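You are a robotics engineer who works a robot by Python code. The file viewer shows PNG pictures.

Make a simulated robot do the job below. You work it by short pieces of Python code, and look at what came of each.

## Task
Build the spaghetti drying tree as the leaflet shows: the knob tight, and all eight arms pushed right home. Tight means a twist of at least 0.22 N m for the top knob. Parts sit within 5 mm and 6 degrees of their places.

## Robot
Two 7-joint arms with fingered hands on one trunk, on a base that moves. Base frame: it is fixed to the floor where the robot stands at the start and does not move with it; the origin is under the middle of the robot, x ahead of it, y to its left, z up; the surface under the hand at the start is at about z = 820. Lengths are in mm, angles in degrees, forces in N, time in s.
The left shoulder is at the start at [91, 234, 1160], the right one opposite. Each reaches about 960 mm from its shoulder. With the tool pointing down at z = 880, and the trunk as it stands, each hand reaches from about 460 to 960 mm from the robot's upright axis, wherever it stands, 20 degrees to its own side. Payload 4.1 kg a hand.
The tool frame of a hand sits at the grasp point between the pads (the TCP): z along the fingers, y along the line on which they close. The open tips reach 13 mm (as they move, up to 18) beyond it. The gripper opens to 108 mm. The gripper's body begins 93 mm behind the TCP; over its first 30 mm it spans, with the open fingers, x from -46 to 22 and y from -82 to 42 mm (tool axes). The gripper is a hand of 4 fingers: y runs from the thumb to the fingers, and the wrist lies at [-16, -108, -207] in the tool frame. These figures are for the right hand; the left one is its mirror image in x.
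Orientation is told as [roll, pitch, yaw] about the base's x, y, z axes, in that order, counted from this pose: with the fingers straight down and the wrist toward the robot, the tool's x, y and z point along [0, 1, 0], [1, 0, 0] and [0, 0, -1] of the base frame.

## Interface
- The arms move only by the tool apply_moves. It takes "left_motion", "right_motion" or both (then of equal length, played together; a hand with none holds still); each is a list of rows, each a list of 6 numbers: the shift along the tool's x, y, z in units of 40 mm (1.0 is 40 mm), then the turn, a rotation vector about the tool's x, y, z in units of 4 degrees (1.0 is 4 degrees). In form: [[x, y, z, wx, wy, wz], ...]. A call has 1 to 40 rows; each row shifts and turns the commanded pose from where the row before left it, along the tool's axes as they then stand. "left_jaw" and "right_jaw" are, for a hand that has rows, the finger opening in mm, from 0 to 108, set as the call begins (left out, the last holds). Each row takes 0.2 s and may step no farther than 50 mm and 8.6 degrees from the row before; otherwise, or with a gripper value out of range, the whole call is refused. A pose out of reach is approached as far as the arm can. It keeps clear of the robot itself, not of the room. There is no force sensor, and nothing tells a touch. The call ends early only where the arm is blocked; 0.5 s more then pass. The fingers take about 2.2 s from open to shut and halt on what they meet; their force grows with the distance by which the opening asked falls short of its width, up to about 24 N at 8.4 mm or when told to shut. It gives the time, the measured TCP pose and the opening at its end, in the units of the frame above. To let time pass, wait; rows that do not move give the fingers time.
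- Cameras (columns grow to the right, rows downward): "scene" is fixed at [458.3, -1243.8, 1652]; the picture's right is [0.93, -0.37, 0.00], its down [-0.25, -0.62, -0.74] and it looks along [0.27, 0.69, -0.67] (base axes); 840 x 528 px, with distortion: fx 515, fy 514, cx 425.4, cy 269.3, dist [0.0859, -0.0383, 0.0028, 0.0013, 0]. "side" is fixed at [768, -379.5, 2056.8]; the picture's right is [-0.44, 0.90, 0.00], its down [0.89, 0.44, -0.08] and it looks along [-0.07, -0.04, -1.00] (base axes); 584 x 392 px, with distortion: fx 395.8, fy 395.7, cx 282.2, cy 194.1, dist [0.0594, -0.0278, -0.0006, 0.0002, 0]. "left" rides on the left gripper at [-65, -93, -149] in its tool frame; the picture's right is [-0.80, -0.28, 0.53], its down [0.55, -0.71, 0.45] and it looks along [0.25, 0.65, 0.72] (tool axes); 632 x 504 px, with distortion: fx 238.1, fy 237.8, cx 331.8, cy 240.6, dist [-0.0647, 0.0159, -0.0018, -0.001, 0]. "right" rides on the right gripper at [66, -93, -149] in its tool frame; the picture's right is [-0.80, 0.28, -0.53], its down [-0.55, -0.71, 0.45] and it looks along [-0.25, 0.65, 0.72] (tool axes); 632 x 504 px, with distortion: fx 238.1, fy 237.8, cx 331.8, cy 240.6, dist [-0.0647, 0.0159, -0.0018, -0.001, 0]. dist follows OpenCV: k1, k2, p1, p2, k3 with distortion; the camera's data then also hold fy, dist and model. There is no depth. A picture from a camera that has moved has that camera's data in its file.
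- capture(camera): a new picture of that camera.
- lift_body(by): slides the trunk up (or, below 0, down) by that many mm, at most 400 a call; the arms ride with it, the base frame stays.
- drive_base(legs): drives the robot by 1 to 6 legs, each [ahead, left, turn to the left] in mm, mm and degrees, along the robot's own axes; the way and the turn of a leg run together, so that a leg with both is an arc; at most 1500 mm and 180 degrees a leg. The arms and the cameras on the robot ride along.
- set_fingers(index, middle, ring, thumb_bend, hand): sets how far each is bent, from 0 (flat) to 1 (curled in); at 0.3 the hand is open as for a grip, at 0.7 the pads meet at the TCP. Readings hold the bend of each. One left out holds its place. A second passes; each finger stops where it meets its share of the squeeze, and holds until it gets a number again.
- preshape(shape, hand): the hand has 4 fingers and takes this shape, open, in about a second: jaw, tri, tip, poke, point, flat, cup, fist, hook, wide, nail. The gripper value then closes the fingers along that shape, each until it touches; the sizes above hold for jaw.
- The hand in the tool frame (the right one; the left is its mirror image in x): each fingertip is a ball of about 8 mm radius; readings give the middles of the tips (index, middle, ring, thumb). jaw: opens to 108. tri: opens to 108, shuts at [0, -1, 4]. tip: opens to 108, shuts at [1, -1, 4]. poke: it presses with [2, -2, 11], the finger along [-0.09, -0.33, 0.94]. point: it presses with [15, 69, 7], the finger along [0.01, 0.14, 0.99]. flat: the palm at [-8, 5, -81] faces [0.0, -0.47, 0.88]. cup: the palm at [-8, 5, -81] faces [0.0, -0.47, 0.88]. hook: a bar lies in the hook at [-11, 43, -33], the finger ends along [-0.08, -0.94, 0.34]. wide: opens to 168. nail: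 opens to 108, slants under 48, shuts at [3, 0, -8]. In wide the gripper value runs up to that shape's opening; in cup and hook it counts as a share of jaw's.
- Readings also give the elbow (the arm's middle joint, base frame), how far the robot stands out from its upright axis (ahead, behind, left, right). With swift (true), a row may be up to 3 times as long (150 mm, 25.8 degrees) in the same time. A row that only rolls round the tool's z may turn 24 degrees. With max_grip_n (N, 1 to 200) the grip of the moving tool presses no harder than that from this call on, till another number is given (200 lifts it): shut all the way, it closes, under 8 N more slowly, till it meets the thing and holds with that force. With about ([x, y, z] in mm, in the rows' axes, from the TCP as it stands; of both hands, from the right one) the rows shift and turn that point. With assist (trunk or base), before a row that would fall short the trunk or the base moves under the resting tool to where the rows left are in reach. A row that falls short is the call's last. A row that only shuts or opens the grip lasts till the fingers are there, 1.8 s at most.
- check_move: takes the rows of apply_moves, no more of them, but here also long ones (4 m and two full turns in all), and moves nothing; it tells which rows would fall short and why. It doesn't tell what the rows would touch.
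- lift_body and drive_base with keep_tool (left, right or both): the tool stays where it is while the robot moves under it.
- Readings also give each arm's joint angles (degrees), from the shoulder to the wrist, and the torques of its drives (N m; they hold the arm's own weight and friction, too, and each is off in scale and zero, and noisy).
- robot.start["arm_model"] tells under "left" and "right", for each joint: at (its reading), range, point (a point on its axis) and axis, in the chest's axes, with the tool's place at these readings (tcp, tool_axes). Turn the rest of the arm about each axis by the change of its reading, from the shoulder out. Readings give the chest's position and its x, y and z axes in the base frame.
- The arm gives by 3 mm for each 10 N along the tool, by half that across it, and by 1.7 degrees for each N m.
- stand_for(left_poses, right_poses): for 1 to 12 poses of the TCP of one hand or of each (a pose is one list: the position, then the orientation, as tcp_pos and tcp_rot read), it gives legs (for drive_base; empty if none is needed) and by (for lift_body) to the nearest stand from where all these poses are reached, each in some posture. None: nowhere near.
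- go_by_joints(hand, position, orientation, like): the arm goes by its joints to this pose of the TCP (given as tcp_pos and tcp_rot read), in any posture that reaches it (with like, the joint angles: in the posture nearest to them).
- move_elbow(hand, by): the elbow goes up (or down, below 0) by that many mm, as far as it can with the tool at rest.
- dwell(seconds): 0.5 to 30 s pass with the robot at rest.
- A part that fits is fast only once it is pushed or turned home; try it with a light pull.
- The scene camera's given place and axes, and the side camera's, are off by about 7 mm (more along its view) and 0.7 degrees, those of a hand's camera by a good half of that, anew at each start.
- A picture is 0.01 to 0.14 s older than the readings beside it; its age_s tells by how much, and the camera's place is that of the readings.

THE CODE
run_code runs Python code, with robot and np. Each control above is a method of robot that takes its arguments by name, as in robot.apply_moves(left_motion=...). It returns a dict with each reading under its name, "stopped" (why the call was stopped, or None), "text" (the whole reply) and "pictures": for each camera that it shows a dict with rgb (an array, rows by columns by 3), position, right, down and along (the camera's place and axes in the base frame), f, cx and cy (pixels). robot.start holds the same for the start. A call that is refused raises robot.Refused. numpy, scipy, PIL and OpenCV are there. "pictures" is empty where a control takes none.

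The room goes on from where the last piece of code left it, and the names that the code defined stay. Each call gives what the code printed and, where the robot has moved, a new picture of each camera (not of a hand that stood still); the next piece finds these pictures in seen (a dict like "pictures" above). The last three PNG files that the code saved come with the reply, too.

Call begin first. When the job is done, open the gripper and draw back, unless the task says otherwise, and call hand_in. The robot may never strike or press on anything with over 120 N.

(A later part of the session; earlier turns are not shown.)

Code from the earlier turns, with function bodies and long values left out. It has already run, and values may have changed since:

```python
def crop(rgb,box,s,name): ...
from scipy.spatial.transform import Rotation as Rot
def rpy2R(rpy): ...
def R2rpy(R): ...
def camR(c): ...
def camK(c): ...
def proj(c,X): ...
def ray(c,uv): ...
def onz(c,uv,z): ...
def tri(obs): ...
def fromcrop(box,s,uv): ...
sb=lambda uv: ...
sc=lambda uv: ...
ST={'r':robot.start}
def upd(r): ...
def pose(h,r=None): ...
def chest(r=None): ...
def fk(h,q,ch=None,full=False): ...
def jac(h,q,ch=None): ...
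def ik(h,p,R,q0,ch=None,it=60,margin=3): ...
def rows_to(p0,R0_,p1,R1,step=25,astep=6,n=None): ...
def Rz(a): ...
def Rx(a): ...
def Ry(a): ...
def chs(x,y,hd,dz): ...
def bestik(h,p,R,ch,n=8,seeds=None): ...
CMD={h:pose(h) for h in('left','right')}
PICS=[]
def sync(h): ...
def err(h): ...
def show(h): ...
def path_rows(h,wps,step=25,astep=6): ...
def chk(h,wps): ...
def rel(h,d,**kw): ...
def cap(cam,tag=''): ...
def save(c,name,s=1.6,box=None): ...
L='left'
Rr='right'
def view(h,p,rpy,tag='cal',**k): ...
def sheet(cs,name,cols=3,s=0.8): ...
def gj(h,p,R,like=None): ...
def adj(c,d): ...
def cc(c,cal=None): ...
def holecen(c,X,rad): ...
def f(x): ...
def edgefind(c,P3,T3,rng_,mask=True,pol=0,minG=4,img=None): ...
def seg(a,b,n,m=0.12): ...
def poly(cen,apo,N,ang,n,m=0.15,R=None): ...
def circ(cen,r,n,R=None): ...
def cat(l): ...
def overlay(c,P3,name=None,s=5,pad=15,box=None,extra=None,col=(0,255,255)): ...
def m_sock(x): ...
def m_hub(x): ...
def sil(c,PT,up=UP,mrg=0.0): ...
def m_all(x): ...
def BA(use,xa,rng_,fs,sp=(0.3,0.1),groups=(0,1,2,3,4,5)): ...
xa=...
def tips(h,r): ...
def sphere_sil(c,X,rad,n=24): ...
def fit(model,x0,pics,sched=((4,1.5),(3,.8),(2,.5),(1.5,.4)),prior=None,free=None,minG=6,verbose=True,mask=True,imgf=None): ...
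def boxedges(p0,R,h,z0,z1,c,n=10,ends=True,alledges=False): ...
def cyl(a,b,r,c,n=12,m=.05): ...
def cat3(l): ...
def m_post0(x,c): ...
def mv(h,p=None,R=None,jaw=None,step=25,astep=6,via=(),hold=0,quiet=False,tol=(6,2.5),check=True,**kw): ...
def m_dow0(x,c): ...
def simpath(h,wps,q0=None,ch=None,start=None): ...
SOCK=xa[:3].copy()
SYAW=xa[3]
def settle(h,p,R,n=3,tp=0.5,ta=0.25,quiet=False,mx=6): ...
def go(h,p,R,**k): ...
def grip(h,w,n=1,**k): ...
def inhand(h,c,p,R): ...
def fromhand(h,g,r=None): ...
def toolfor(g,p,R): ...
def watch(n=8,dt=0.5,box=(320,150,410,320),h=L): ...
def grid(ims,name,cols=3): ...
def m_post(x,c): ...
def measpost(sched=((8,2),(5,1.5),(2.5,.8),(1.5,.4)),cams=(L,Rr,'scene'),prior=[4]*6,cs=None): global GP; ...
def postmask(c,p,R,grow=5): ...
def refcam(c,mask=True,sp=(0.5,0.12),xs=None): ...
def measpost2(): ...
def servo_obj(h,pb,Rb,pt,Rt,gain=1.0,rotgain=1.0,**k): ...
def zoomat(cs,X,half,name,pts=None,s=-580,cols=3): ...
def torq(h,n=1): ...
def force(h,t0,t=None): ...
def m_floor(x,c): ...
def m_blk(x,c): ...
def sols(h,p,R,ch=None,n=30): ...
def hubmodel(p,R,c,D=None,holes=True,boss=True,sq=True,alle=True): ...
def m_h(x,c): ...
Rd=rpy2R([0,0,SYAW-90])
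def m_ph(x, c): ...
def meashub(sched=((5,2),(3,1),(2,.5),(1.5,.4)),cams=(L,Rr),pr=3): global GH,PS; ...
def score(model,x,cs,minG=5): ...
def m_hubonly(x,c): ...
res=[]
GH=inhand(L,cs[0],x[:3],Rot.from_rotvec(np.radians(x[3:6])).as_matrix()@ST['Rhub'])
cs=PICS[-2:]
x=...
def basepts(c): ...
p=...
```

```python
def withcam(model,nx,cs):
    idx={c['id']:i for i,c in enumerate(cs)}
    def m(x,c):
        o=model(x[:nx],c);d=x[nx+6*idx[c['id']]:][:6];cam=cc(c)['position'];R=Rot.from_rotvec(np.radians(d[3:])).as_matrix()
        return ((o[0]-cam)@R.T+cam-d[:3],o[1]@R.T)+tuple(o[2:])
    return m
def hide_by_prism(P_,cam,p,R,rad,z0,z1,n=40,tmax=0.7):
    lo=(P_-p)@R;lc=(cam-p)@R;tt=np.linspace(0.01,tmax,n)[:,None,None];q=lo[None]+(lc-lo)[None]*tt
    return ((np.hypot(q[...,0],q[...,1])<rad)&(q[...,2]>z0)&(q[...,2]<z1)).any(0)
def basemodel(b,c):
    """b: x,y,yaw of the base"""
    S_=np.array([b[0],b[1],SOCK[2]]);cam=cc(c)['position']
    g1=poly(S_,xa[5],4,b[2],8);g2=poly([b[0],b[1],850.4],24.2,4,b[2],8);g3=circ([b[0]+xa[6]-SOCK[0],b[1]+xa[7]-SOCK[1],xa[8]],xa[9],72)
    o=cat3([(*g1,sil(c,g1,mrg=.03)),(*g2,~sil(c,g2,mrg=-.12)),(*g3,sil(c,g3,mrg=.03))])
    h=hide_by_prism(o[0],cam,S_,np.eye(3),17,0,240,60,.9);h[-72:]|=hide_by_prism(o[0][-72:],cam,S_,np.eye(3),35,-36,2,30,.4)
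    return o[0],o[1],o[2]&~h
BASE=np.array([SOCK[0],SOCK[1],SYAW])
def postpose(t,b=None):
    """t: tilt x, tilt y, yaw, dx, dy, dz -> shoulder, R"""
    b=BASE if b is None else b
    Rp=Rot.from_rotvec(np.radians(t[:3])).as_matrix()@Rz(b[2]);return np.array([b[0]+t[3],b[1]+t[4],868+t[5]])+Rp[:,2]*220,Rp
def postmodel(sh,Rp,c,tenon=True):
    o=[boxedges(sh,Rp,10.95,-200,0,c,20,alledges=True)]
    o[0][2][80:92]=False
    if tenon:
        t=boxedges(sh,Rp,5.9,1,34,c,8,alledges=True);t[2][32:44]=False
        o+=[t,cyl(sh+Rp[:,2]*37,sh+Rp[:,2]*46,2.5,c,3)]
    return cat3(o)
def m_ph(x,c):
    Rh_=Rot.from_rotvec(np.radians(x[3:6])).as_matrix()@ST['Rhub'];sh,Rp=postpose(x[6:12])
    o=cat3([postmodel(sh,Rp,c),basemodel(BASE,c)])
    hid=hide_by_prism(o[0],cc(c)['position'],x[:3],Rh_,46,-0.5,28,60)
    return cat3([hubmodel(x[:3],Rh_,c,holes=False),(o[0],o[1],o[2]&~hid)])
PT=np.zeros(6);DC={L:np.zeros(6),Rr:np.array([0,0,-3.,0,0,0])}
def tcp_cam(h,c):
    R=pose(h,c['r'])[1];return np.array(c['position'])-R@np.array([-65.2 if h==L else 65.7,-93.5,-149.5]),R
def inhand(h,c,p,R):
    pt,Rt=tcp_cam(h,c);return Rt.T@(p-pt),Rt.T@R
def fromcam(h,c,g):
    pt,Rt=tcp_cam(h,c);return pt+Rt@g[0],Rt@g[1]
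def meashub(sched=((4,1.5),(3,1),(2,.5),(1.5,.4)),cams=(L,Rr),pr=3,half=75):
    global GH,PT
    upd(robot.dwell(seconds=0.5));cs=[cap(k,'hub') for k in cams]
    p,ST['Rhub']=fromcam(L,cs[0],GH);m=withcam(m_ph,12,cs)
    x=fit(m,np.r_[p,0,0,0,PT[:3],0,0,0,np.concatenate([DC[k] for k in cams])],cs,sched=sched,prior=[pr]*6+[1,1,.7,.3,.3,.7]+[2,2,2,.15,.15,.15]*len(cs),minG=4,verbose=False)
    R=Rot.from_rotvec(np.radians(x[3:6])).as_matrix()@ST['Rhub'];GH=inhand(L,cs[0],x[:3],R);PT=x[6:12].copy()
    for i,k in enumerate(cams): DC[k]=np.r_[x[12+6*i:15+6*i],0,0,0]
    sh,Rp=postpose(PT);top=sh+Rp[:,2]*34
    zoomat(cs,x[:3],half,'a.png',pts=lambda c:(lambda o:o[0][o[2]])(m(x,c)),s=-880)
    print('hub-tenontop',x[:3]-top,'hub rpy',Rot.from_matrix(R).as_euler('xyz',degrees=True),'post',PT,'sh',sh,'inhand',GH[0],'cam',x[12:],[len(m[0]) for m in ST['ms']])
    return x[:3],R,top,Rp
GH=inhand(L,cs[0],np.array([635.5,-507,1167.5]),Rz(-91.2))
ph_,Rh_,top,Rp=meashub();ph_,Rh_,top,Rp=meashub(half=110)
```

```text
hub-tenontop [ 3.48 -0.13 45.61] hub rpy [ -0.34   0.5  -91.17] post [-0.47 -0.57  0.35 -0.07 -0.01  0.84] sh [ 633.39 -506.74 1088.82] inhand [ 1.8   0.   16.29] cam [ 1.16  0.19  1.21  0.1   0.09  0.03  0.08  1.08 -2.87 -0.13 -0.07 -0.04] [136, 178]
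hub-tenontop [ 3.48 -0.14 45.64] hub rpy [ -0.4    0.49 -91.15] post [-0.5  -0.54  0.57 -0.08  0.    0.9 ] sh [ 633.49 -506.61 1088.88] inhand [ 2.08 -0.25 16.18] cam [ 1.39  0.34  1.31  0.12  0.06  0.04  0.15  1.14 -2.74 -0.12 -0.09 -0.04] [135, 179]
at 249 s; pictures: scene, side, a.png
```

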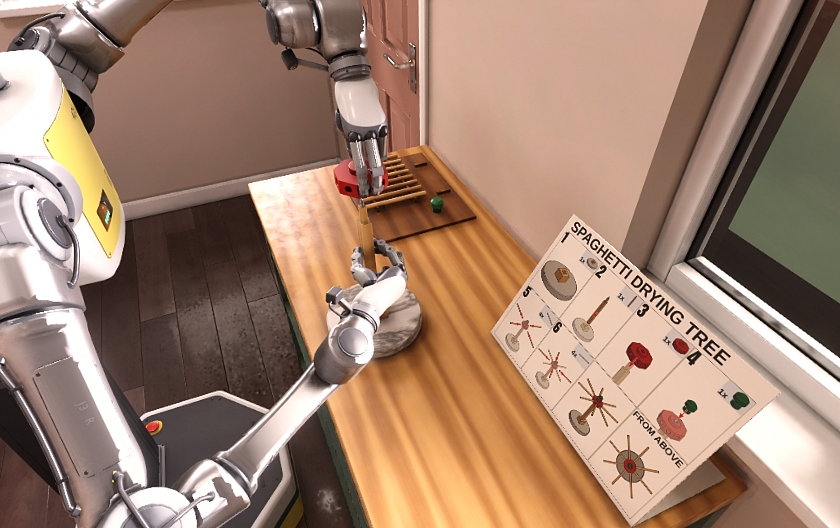

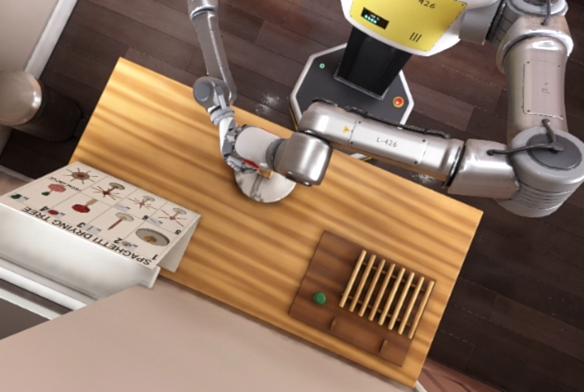

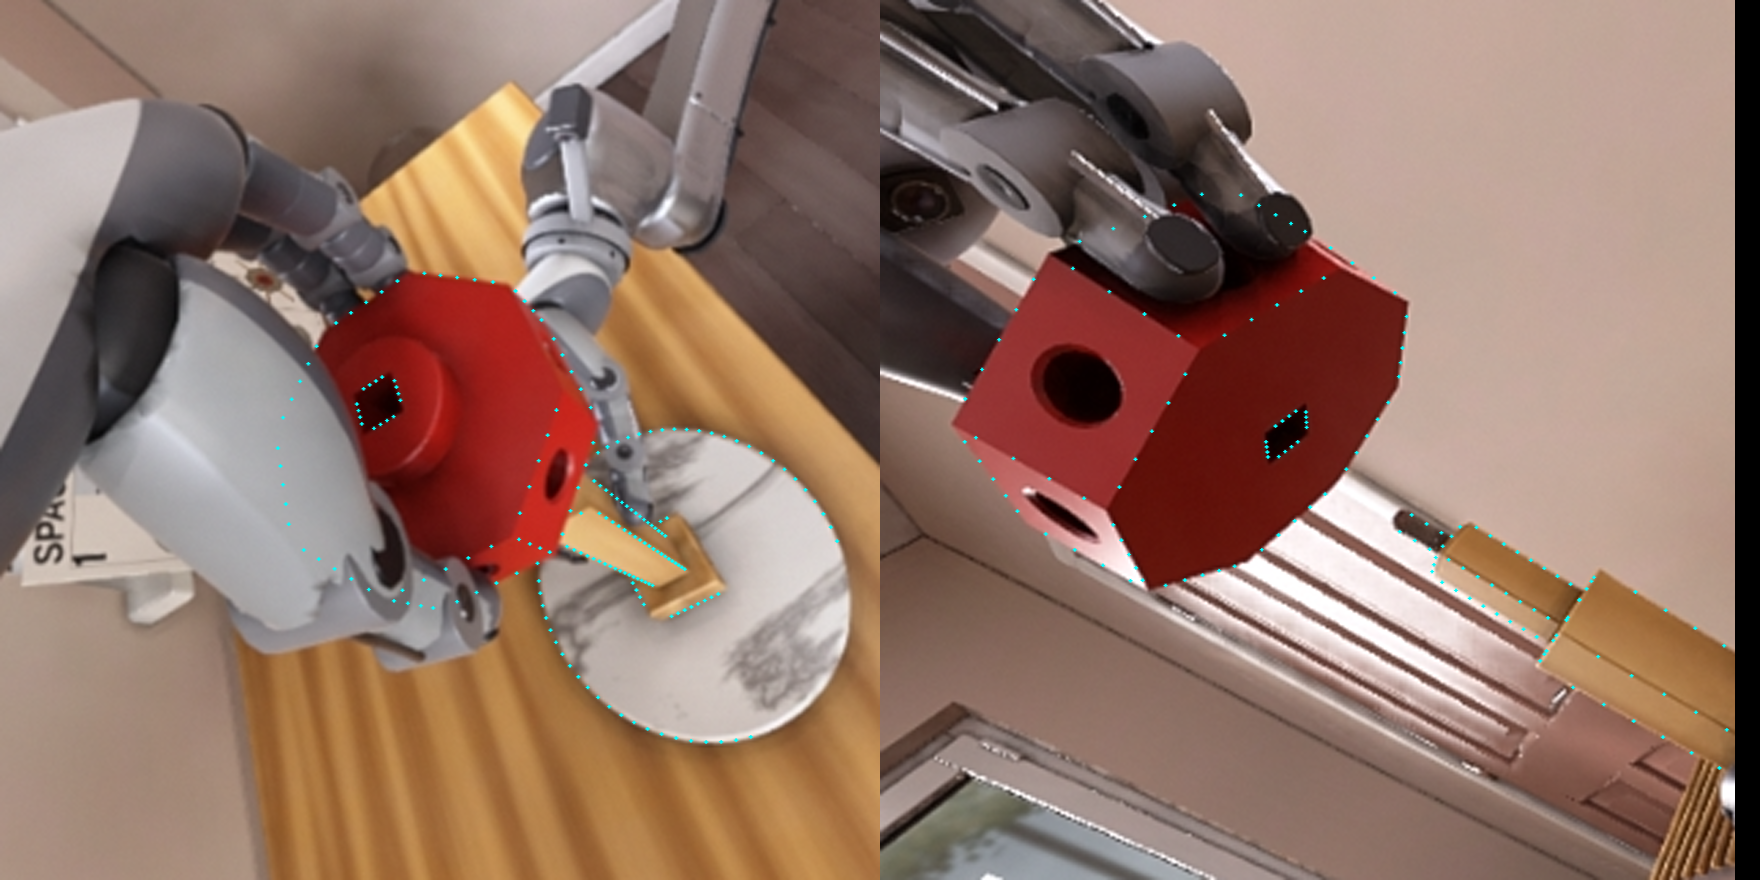

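```python
Rm90=Rz(-90)
servo_obj(L,ph_,Rh_,top+Rp[:,2]*22,Rp@Rm90);ph_,Rh_,top,Rp=meashub()
assert np.linalg.norm((ph_-top)[:2])<2.2
servo_obj(L,ph_,Rh_,top+Rp[:,2]*8,Rp@Rm90,rotgain=.7,step=3);ph_,Rh_,top,Rp=meashub()
servo_obj(L,ph_,Rh_,top+Rp[:,2]*3,Rp@Rm90,rotgain=.5,step=2);ph_,Rh_,top,Rp=meashub(half=55)
```

```text
l p [ 632.1 -507.8 1161.9] rpy [  1.   -0.9 -87.3] w 77.7 err [0.35 0.11 0.53] [ 0.12 -0.09  0.08] q [117  37 -95 109 115 -31   0] chz 1256.3
hub-tenontop [-0.04 -0.23 21.63] hub rpy [  0.71  -0.17 -88.98] post [-0.4  -0.54  0.58 -0.07 -0.03  1.05] sh [ 633.52 -507.03 1089.03] inhand [ 0.84 -0.81 17.5 ] cam [ 0.37  0.95  0.11  0.1   0.01  0.03  0.27  1.   -2.64 -0.12 -0.13 -0.03] [123, 179]
l p [ 633.8 -507.3 1147.9] rpy [  0.7  -1.3 -87.3] w 78.4 err [2.04 0.27 0.15] [-0.13  0.07  0.06] q [116  36 -97 109 114 -29   1] chz 1256.6
hub-tenontop [ 1.61 -0.23  7.93] hub rpy [  2.53  -0.6  -88.51] post [-0.4  -0.52  0.49 -0.03  0.03  1.03] sh [ 633.63 -506.95 1089.02] inhand [ 0.92 -0.48 17.42] cam [-0.38  0.28 -0.05  0.16  0.06  0.06  0.43  1.12 -2.67 -0.12 -0.14 -0.05] [124, 167]
l p [ 632.6 -506.4 1143.7] rpy [ -0.3  -0.7 -87.8] w 78.4 err [2.18 0.94 0.87] [ 0.36  0.08 -0.17] q [115  36 -96 108 115 -30  -1] chz 1256.6
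hub-tenontop [0.3  0.75 3.12] hub rpy [  1.63  -0.04 -89.38] post [-0.39 -0.67  0.46 -0.08  0.01  1.04] sh [ 632.98 -506.99 1089.02] inhand [ 2.34  0.09 18.37] cam [ 0.81  0.09 -0.73  0.09  0.06  0.   -0.    1.41 -2.71 -0.07 -0.06 -0.03] [119, 155]
at 255 s; pictures: scene, left, side, a.png
```

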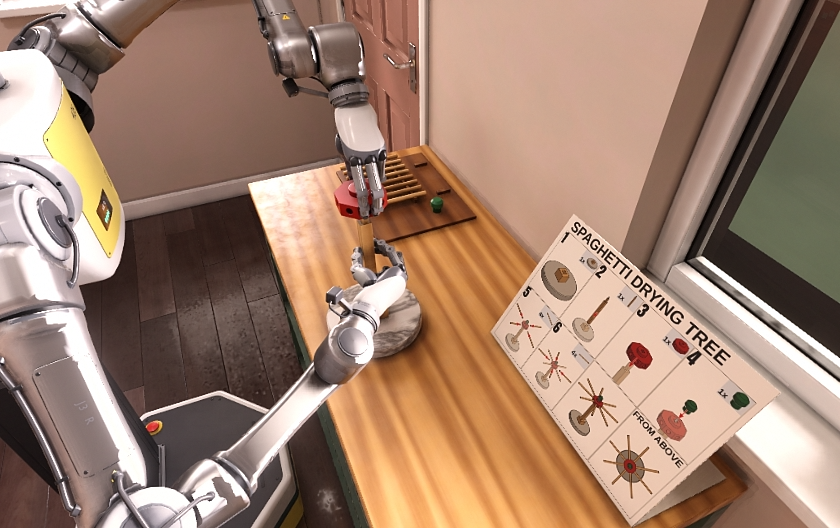

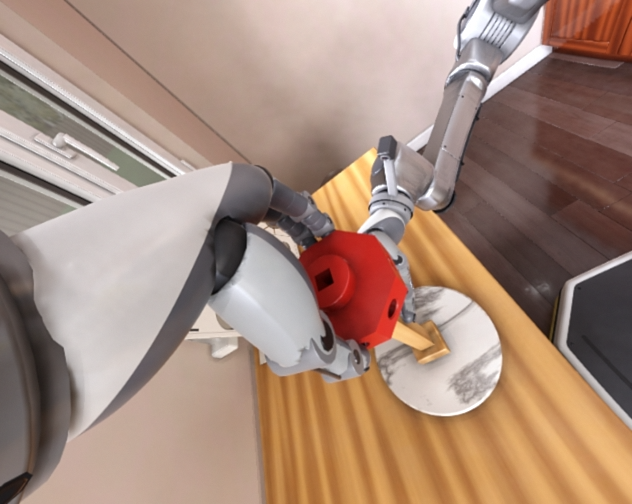

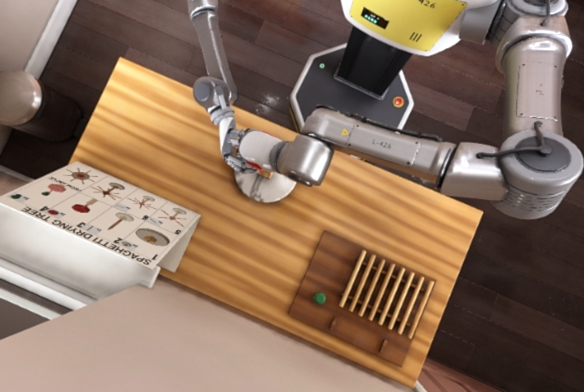

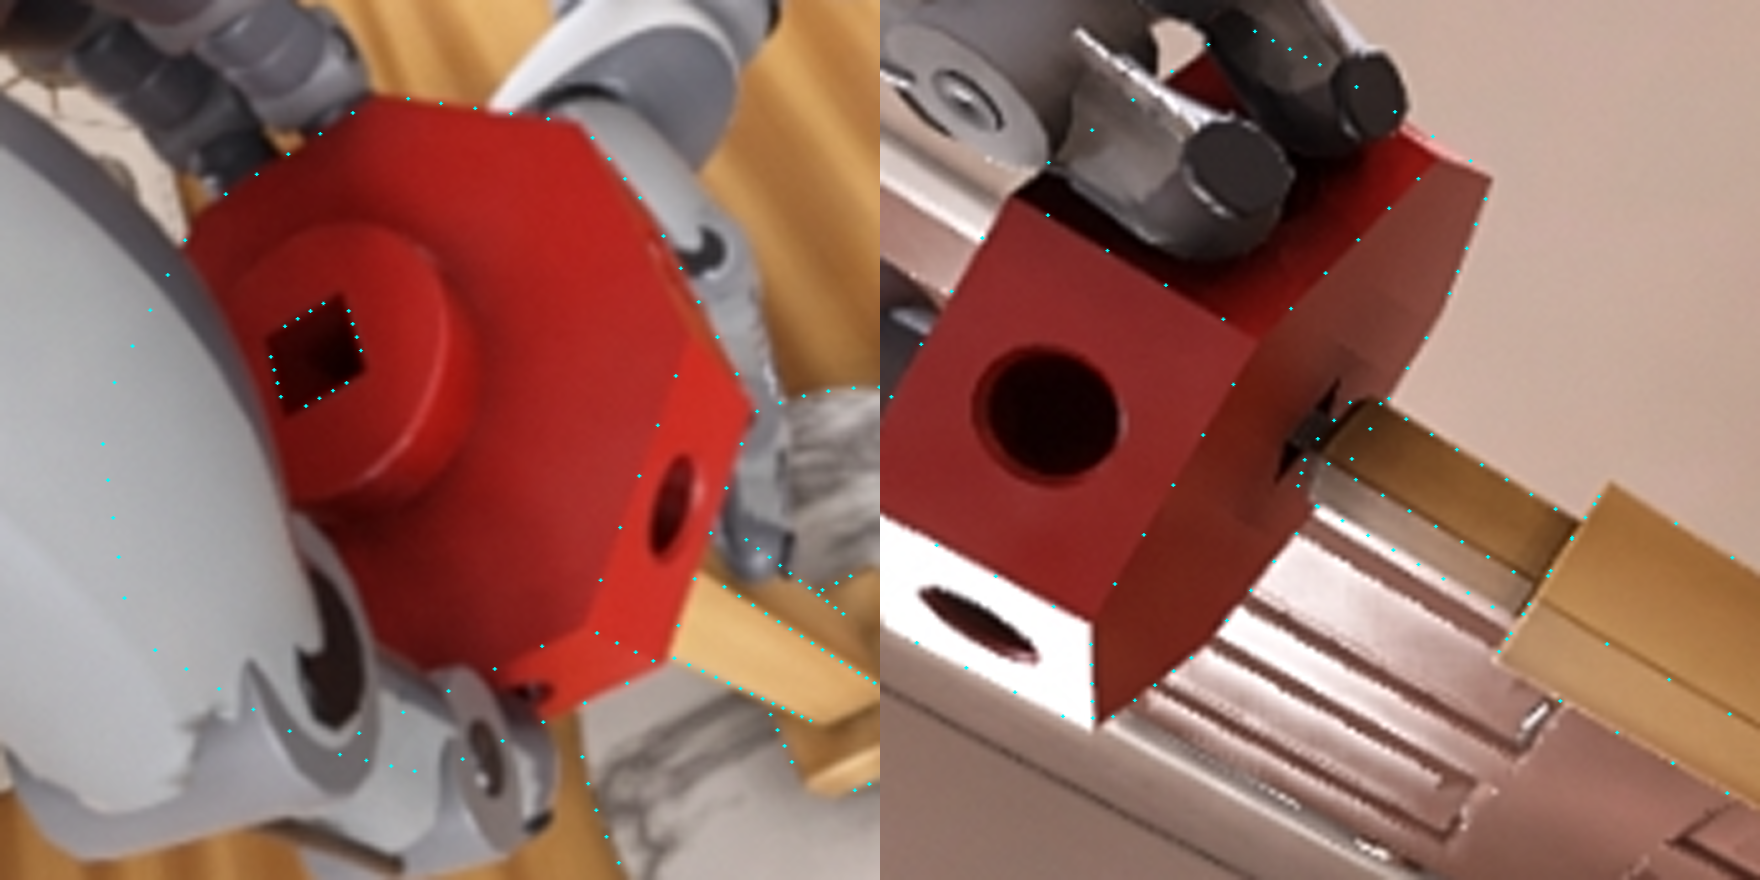

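```python
t0=torq(L,3)
rel(L,[-0.2,-0.5,-4],step=1.5,hold=2,check=False);print(force(L,t0));ph_,Rh_,top,Rp=meashub(half=55)
rel(L,[0,0,-4],step=1.5,hold=2,check=False);print(force(L,t0));ph_,Rh_,top,Rp=meashub(half=55)
```

```text
l p [ 632.5 -506.5 1140.2] rpy [ -0.3  -0.7 -87.8] w 78.1 err [2.28 1.34 1.37] [ 0.36  0.08 -0.17] q [116  36 -97 108 116 -29  -1] chz 1256.6
[ 0.16 -0.03 -0.09]
hub-tenontop [ 0.46  0.14 -0.43] hub rpy [  1.15  -0.13 -89.35] post [-0.44 -0.64  0.2  -0.09  0.05  0.81] sh [ 633.11 -506.78 1088.79] inhand [ 0.54  0.3  17.56] cam [-0.6  -0.08  0.1   0.05 -0.04  0.02  0.17  1.95 -2.84 -0.03 -0.08 -0.02] [121, 137]
l p [ 631.5 -507.2 1136.6] rpy [ -0.3  -0.7 -87.8] w 78.0 err [1.28 0.64 1.77] [ 0.36  0.08 -0.17] q [116  35 -97 109 115 -29  -1] chz 1256.6
[-0.88 -0.37 -0.31]
hub-tenontop [ 0.6   0.28 -4.31] hub rpy [  1.98  -0.15 -89.46] post [-0.29 -0.79  0.09 -0.07  0.03  0.99] sh [ 632.55 -507.37 1088.96] inhand [ 1.65 -0.32 17.76] cam [ 0.04  0.47 -0.34  0.13  0.04  0.03  0.84  0.56 -2.11 -0.14 -0.04 -0.03] [119, 151]
at 260 s; pictures: scene, left, side, a.png
```

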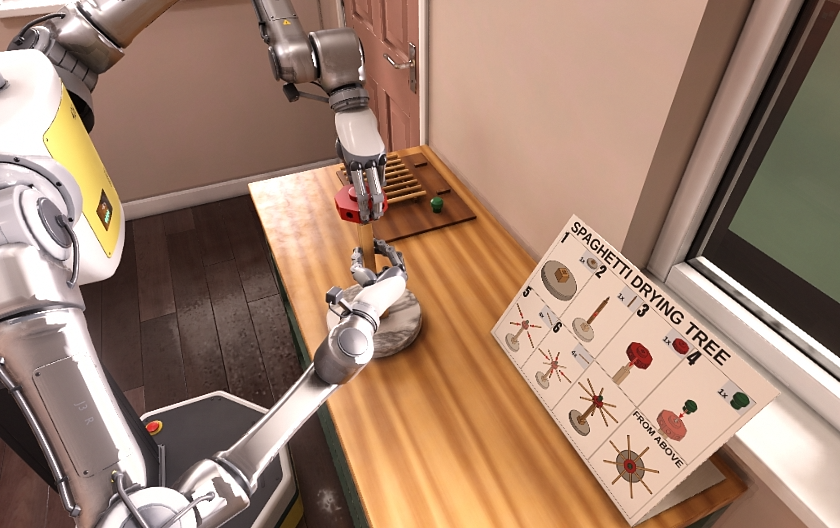

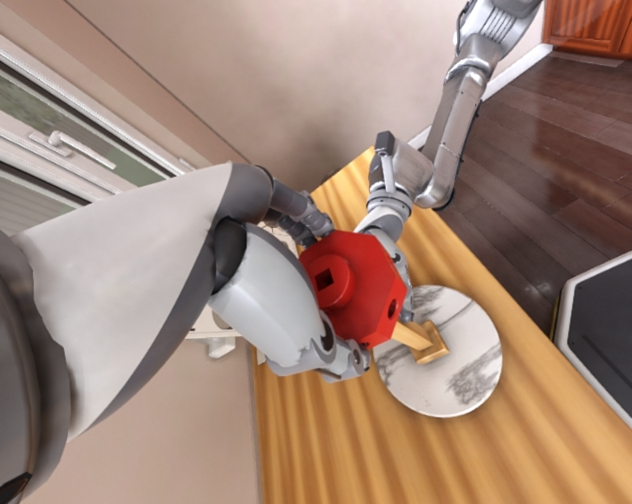

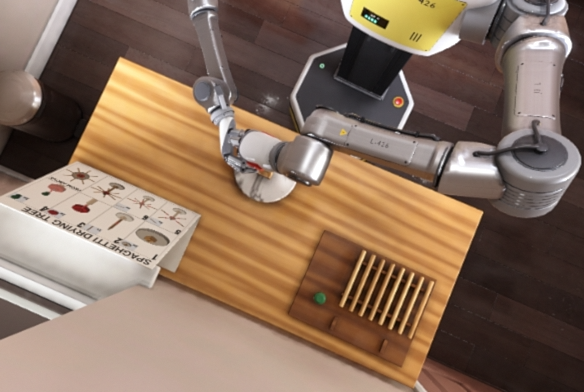

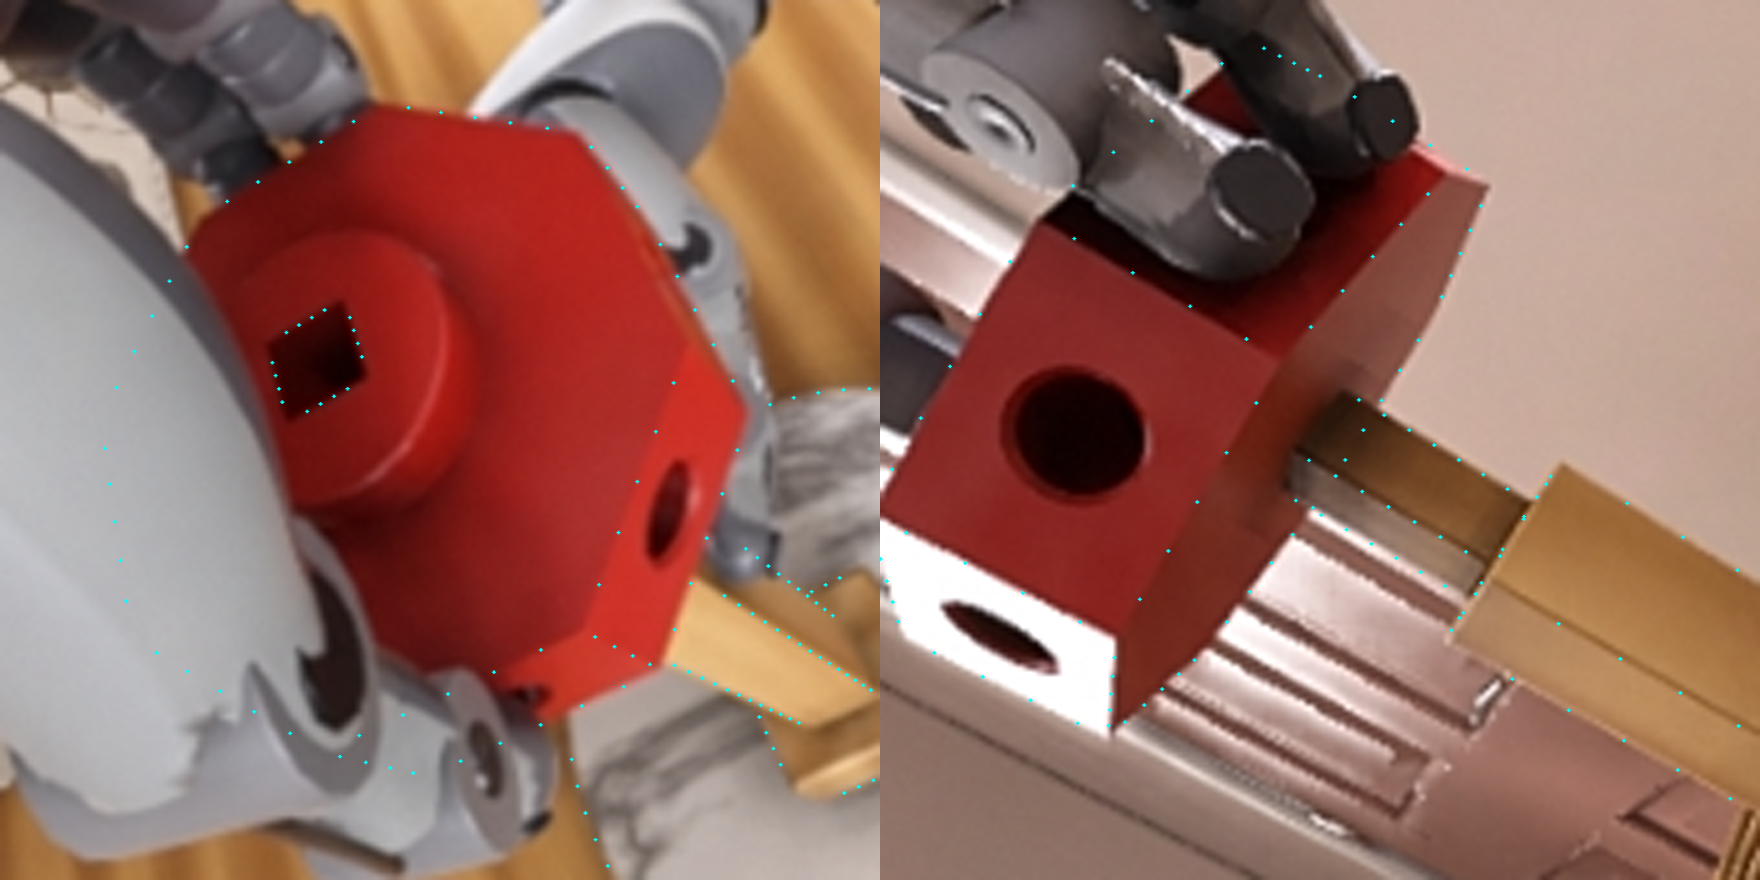

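```python
for dz in(10,10,7,3,2,2):
    rel(L,[0.012*dz,-0.008*dz,-dz],step=2.5,hold=2,check=False,tol=(9,3));F=force(L,t0);print(F);ph_,Rh_,top,Rp=meashub(half=60)
    if F[2]<-7: break
```

```text
l p [ 630.7 -506.5 1127. ] rpy [ -0.3  -0.7 -87.8] w 78.1 err [0.36 1.42 2.17] [ 0.36  0.08 -0.17] q [115  35 -98 109 114 -27   0] chz 1256.6
[-1.09 -0.05 -0.35]
hub-tenontop [  0.71   0.5  -13.99] hub rpy [  1.36  -0.01 -89.31] post [-0.33 -0.86 -0.04 -0.05  0.01  1.12] sh [ 632.3  -507.22 1089.1 ] inhand [ 1.79 -1.1  17.09] cam [ 0.31  1.26  0.32  0.12  0.07  0.02  1.01  0.37 -1.99 -0.14 -0.09 -0.04] [116, 134]
l p [ 632.2 -507.  1116.8] rpy [ -0.3  -0.7 -87.8] w 79.3 err [1.74 1.   1.97] [ 0.36  0.08 -0.17] q [115  35 -99 109 112 -26   1] chz 1256.6
[-1.48 -0.05 -0.58]
hub-tenontop [  1.3    0.08 -22.99] hub rpy [  3.08   0.7  -89.78] post [-0.43 -0.88 -0.1  -0.08  0.05  1.04] sh [ 632.19 -506.8  1089.  ] inhand [ 2.1   0.44 17.7 ] cam [ 0.51 -0.35 -0.41  0.16  0.04  0.05  1.08  0.77 -1.93 -0.09 -0.09 -0.05] [112, 121]
l p [ 631.9 -507.7 1110.4] rpy [ -0.3  -0.7 -87.8] w 79.3 err [1.36 0.35 2.57] [ 0.36  0.08 -0.17] q [ 115   34 -100  109  112  -25    1] chz 1256.6
[-1.52  0.16 -0.21]
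hub-tenontop [  0.76   0.67 -31.14] hub rpy [  0.9   -0.06 -89.59] post [-0.36 -0.92 -0.19 -0.05  0.01  1.18] sh [ 632.07 -507.09 1089.15] inhand [ 1.44  0.06 17.61] cam [ 0.13 -0.04  0.03  0.15 -0.03  0.04  0.89  0.28 -1.97 -0.15 -0.06 -0.04] [110, 123]
l p [ 630.1 -507.4 1108. ] rpy [ -0.3  -0.7 -87.8] w 78.7 err [-0.48  0.68  3.17] [ 0.36  0.08 -0.17] q [ 115   34 -100  110  111  -25    2] chz 1256.6
[-1.78  0.26 -0.35]
hub-tenontop [  0.98   0.61 -30.31] hub rpy [  1.49   0.02 -89.32] post [-0.24 -1.02 -0.31 -0.02 -0.05 -0.29] sh [ 631.73 -507.62 1087.67] inhand [ 2.66 -0.11 15.95] cam [ 1.08 -0.44  0.7   0.09  0.09  0.05  0.7   0.04 -0.59 -0.03 -0.06 -0.06] [113, 123]
l p [ 630.1 -508.6 1106.5] rpy [ -0.4  -0.8 -87.8] w 78.5 err [-0.5  -0.51  3.67] [ 0.25  0.18 -0.17] q [ 114   34 -100  110  111  -24    2] chz 1256.9
[-1.65 -0.31 -4.64]
hub-tenontop [  0.97   0.75 -30.52] hub rpy [  1.5    0.11 -89.46] post [-0.01 -1.04 -0.25  0.03 -0.07 -0.29] sh [ 631.68 -508.54 1087.67] inhand [ 1.89 -0.83 16.3 ] cam [-0.18  0.15 -0.35  0.04  0.01  0.05  0.63 -0.52 -0.03 -0.02 -0.1  -0.04] [113, 118]
l p [ 630.2 -508.9 1106. ] rpy [ -0.3  -1.2 -87.7] w 78.3 err [-0.43 -0.79  5.17] [-0.14  0.06 -0.07] q [ 114   34 -101  110  110  -24    2] chz 1256.9
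[-1.41 -0.14 -5.78]
hub-tenontop [  0.72   0.78 -31.47] hub rpy [  1.21   0.15 -89.48] post [-0.1  -0.96 -0.35 -0.   -0.01 -0.  ] sh [ 631.97 -508.12 1087.97] inhand [ 2.59 -1.17 14.43] cam [ 0.66  0.38  0.75  0.07  0.05  0.03  0.54 -0.12 -0.53 -0.03 -0.05 -0.05] [114, 121]
at 272 s; pictures: scene, left, side, a.png
```

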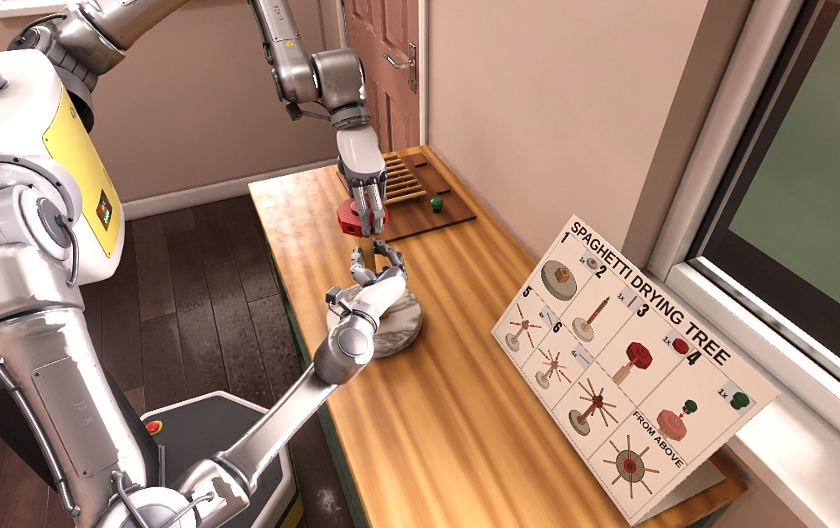

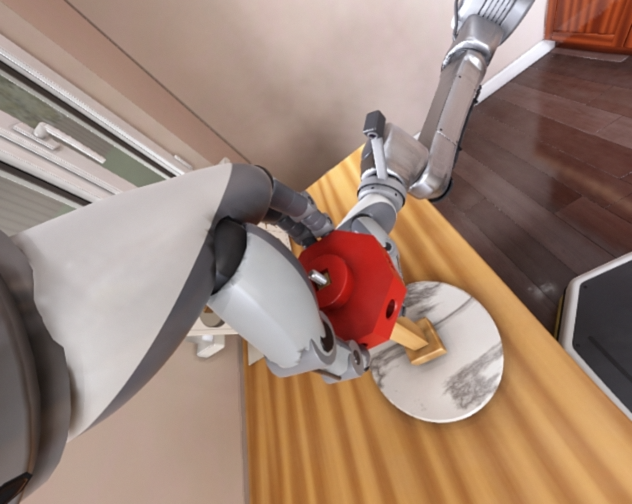

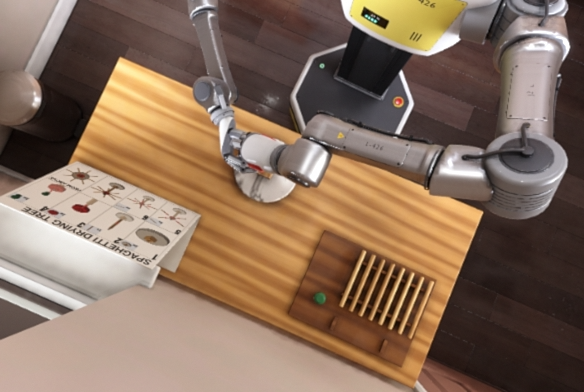

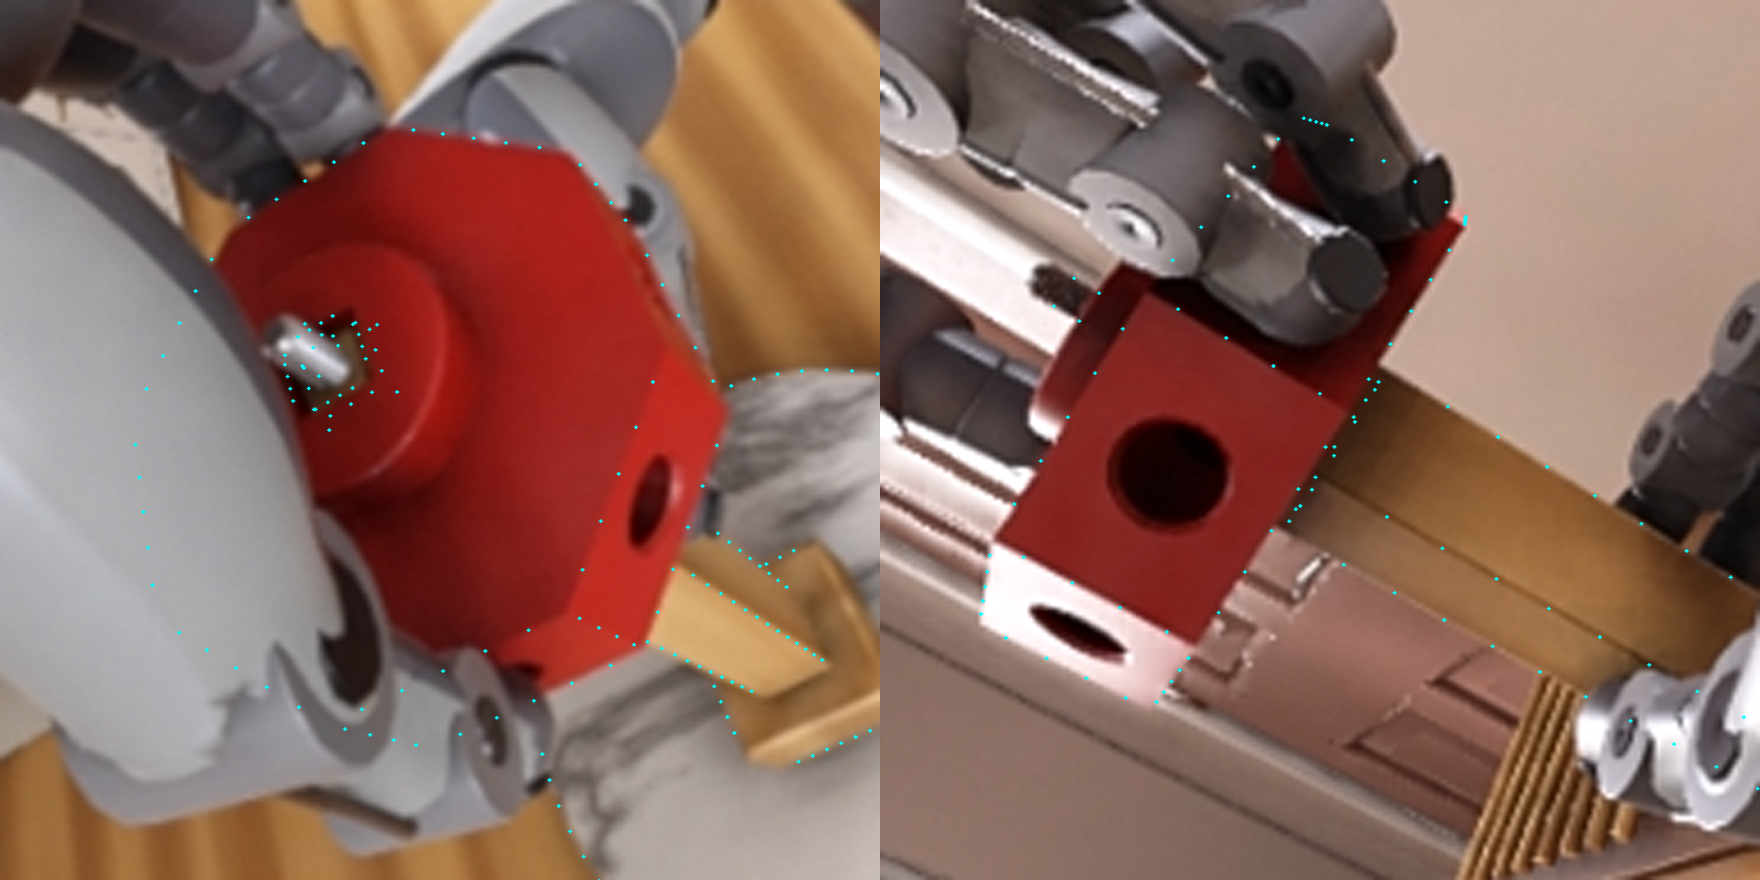

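```python
grip(L,100)
mv(L,(632.5,-507.5,1150),Rd,step=10,hold=1)
grip(L,50);upd(robot.dwell(seconds=0.5))
c_before=cap(Rr,'prepress');cs_b=cap('scene')
mv(L,(632.5,-507.5,1131),Rd,step=3,hold=2);t0=torq(L,3)
for i in range(8):
    rel(L,[0,0,-2.5],step=1.5,hold=2,check=False,tol=(16,4),quiet=True);F=force(L,t0);print(CMD[L][0][2],pose(L)[0],F,ST['r']['left_fingertips'])
    if F[2]<-32: break
c_press=cap(Rr,'press')
mv(L,(632.5,-507.5,1160),Rd,step=5,hold=2)
c_after=cap(Rr,'postpress')
zoomat([c_before,c_press,c_after],(632,-508,1080),70,'a.png')
```

```text
l p [ 630.6 -508.3 1102.6] rpy [ -0.2  -1.  -87.9] w 101.3 err [-0.03 -0.19  1.77] [ 0.06 -0.03 -0.27] q [ 114   34 -101  110  110  -24    2] chz 1256.9
  tips [[-10.4, 58.0, 3.6], [8.9, 58.5, 3.9], [26.6, -8.5, -59.5], [6.9, -57.5, 3.2]]
l p [ 632.7 -510.  1152.8] rpy [ -0.2  -0.2 -89.2] w 99.4 err [ 0.2 -2.5  2.8] [-0.2   0.2   0.34] q [115  36 -94 107 118 -33  -4] chz 1254.1
l p [ 632.6 -509.9 1152.6] rpy [ -0.2  -0.2 -89.2] w 49.4 err [ 0.1 -2.4  2.6] [-0.2   0.2   0.34] q [115  36 -94 107 118 -33  -4] chz 1254.1
  tips [[-9.8, 33.4, 3.8], [8.6, 32.6, 3.5], [27.3, -8.0, -59.6], [3.2, -32.3, 3.9]]
l p [ 632.8 -507.5 1132.3] rpy [ -0.2  -0.2 -89.2] w 50.3 err [0.3 0.  1.3] [-0.2   0.2   0.34] q [114  35 -95 108 115 -31  -3] chz 1254.1
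1128.5 [ 631.6 -508.1 1128.5] [-0.26  0.25 -0.47] [[-9.8, 33.4, 3.8], [8.6, 32.6, 3.5], [26.5, -6.9, -58.5], [3.0, -33.5, 3.8]]
1126.0 [ 633.2 -507.7 1129. ] [-0.25  0.83 -4.3 ] [[-9.8, 33.4, 3.8], [9.8, 31.9, 4.8], [26.5, -6.9, -58.5], [3.0, -33.5, 3.8]]
1123.5 [ 633.1 -507.9 1128.6] [ 0.35  0.26 -7.97] [[-9.8, 33.4, 3.8], [9.8, 31.9, 4.8], [26.5, -6.9, -58.5], [3.0, -33.5, 3.8]]
1121.0 [ 633.1 -507.9 1128.9] [ -0.01  -1.01 -14.93] [[-9.3, 31.8, 3.4], [10.3, 32.4, 3.9], [26.5, -6.9, -58.5], [3.0, -33.5, 3.8]]
1118.5 [ 633.1 -508.2 1128.7] [ -0.27  -1.05 -15.83] [[-10.3, 32.9, 4.8], [9.2, 31.6, 4.0], [26.5, -6.9, -58.5], [3.0, -33.5, 3.8]]
1116.0 [ 631.8 -508.7 1129.2] [  0.1   -0.82 -20.43] [[-8.9, 33.3, 4.5], [9.2, 31.6, 4.0], [26.5, -6.9, -58.5], [3.0, -33.5, 3.8]]
1113.5 [ 634.3 -508.6 1128.4] [  0.72  -2.91 -25.48] [[-10.2, 32.0, 3.8], [9.7, 33.1, 5.1], [26.5, -6.9, -58.5], [2.2, -34.2, 3.2]]
l p [ 633.2 -510.4 1127.9] rpy [  0.4  -0.7 -89.3] w 50.8 err [ 0.7 -2.9 16.9] [-0.7  -0.41  0.25] q [114  34 -97 107 115 -29  -3] chz 1255.5
Traceback (most recent call last):
  File "code55", line 8, in <module>
    rel(L,[0,0,-2.5],step=1.5,hold=2,check=False,tol=(16,4),quiet=True);F=force(L,t0);print(CMD[L][0][2],pose(L)[0],F,ST['r']['left_fingertips'])
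    ~~~^^^^^^^^^^^^^^^^^^^^^^^^^^^^^^^^^^^^^^^^^^^^^^^^^^^^^^^^^^^^^^^^
  File "code6", line 29, in rel
    def rel(h,d,**kw): return mv(h,CMD[h][0]+np.array(d,float),**kw)
                              ~~^^^^^^^^^^^^^^^^^^^^^^^^^^^^^^^^^^^^
  File "code18", line 22, in mv
    show(h); raise RuntimeError('large error')
             ^^^^^^^^^^^^^^^^^^^^^^^^^^^^^^^^^
RuntimeError: large error
at 290 s; pictures: scene, left, side
```

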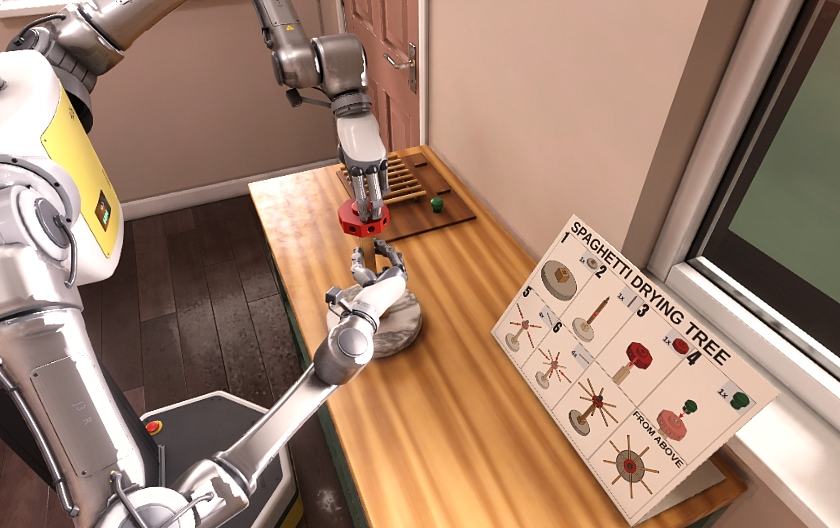

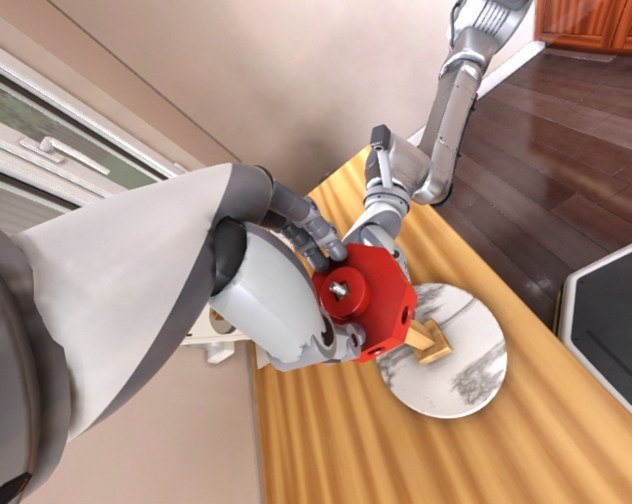

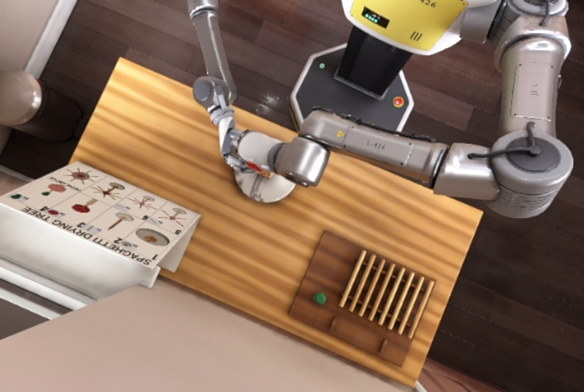

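```python
print(force(L,t0));c_press=cap(Rr,'press')
mv(L,(632.5,-507.5,1165),Rd,step=5,hold=2,check=False)
c_after=cap(Rr,'postpress')
zoomat([c_before,c_press,c_after],(632,-508,1080),70,'a.png')
kp=[PICS[i] for i in(5,6,8,11,12,30,31,35,36,37)]
X,e=tri([(cc(PICS[35]),(445,237)),(cc(PICS[8]),(373,214))]);print(X,e)
zoomat([PICS[i] for i in(8,11,30,31,36,37,19,21)],X-[0,0,15],36,'b.png',s=-440,cols=4)
```

```text
[ -0.11  -2.25 -29.4 ]
l p [ 632.3 -508.1 1167.7] rpy [ -0.2  -0.2 -89.3] w 50.5 err [-0.2 -0.6  2.7] [-0.2   0.2   0.24] q [116  36 -92 106 119 -35  -5] chz 1254.9
[ 909.75 -195.55  860.75] [1.45 1.45]
at 293 s; pictures: scene, left, side, a.png, b.png
```

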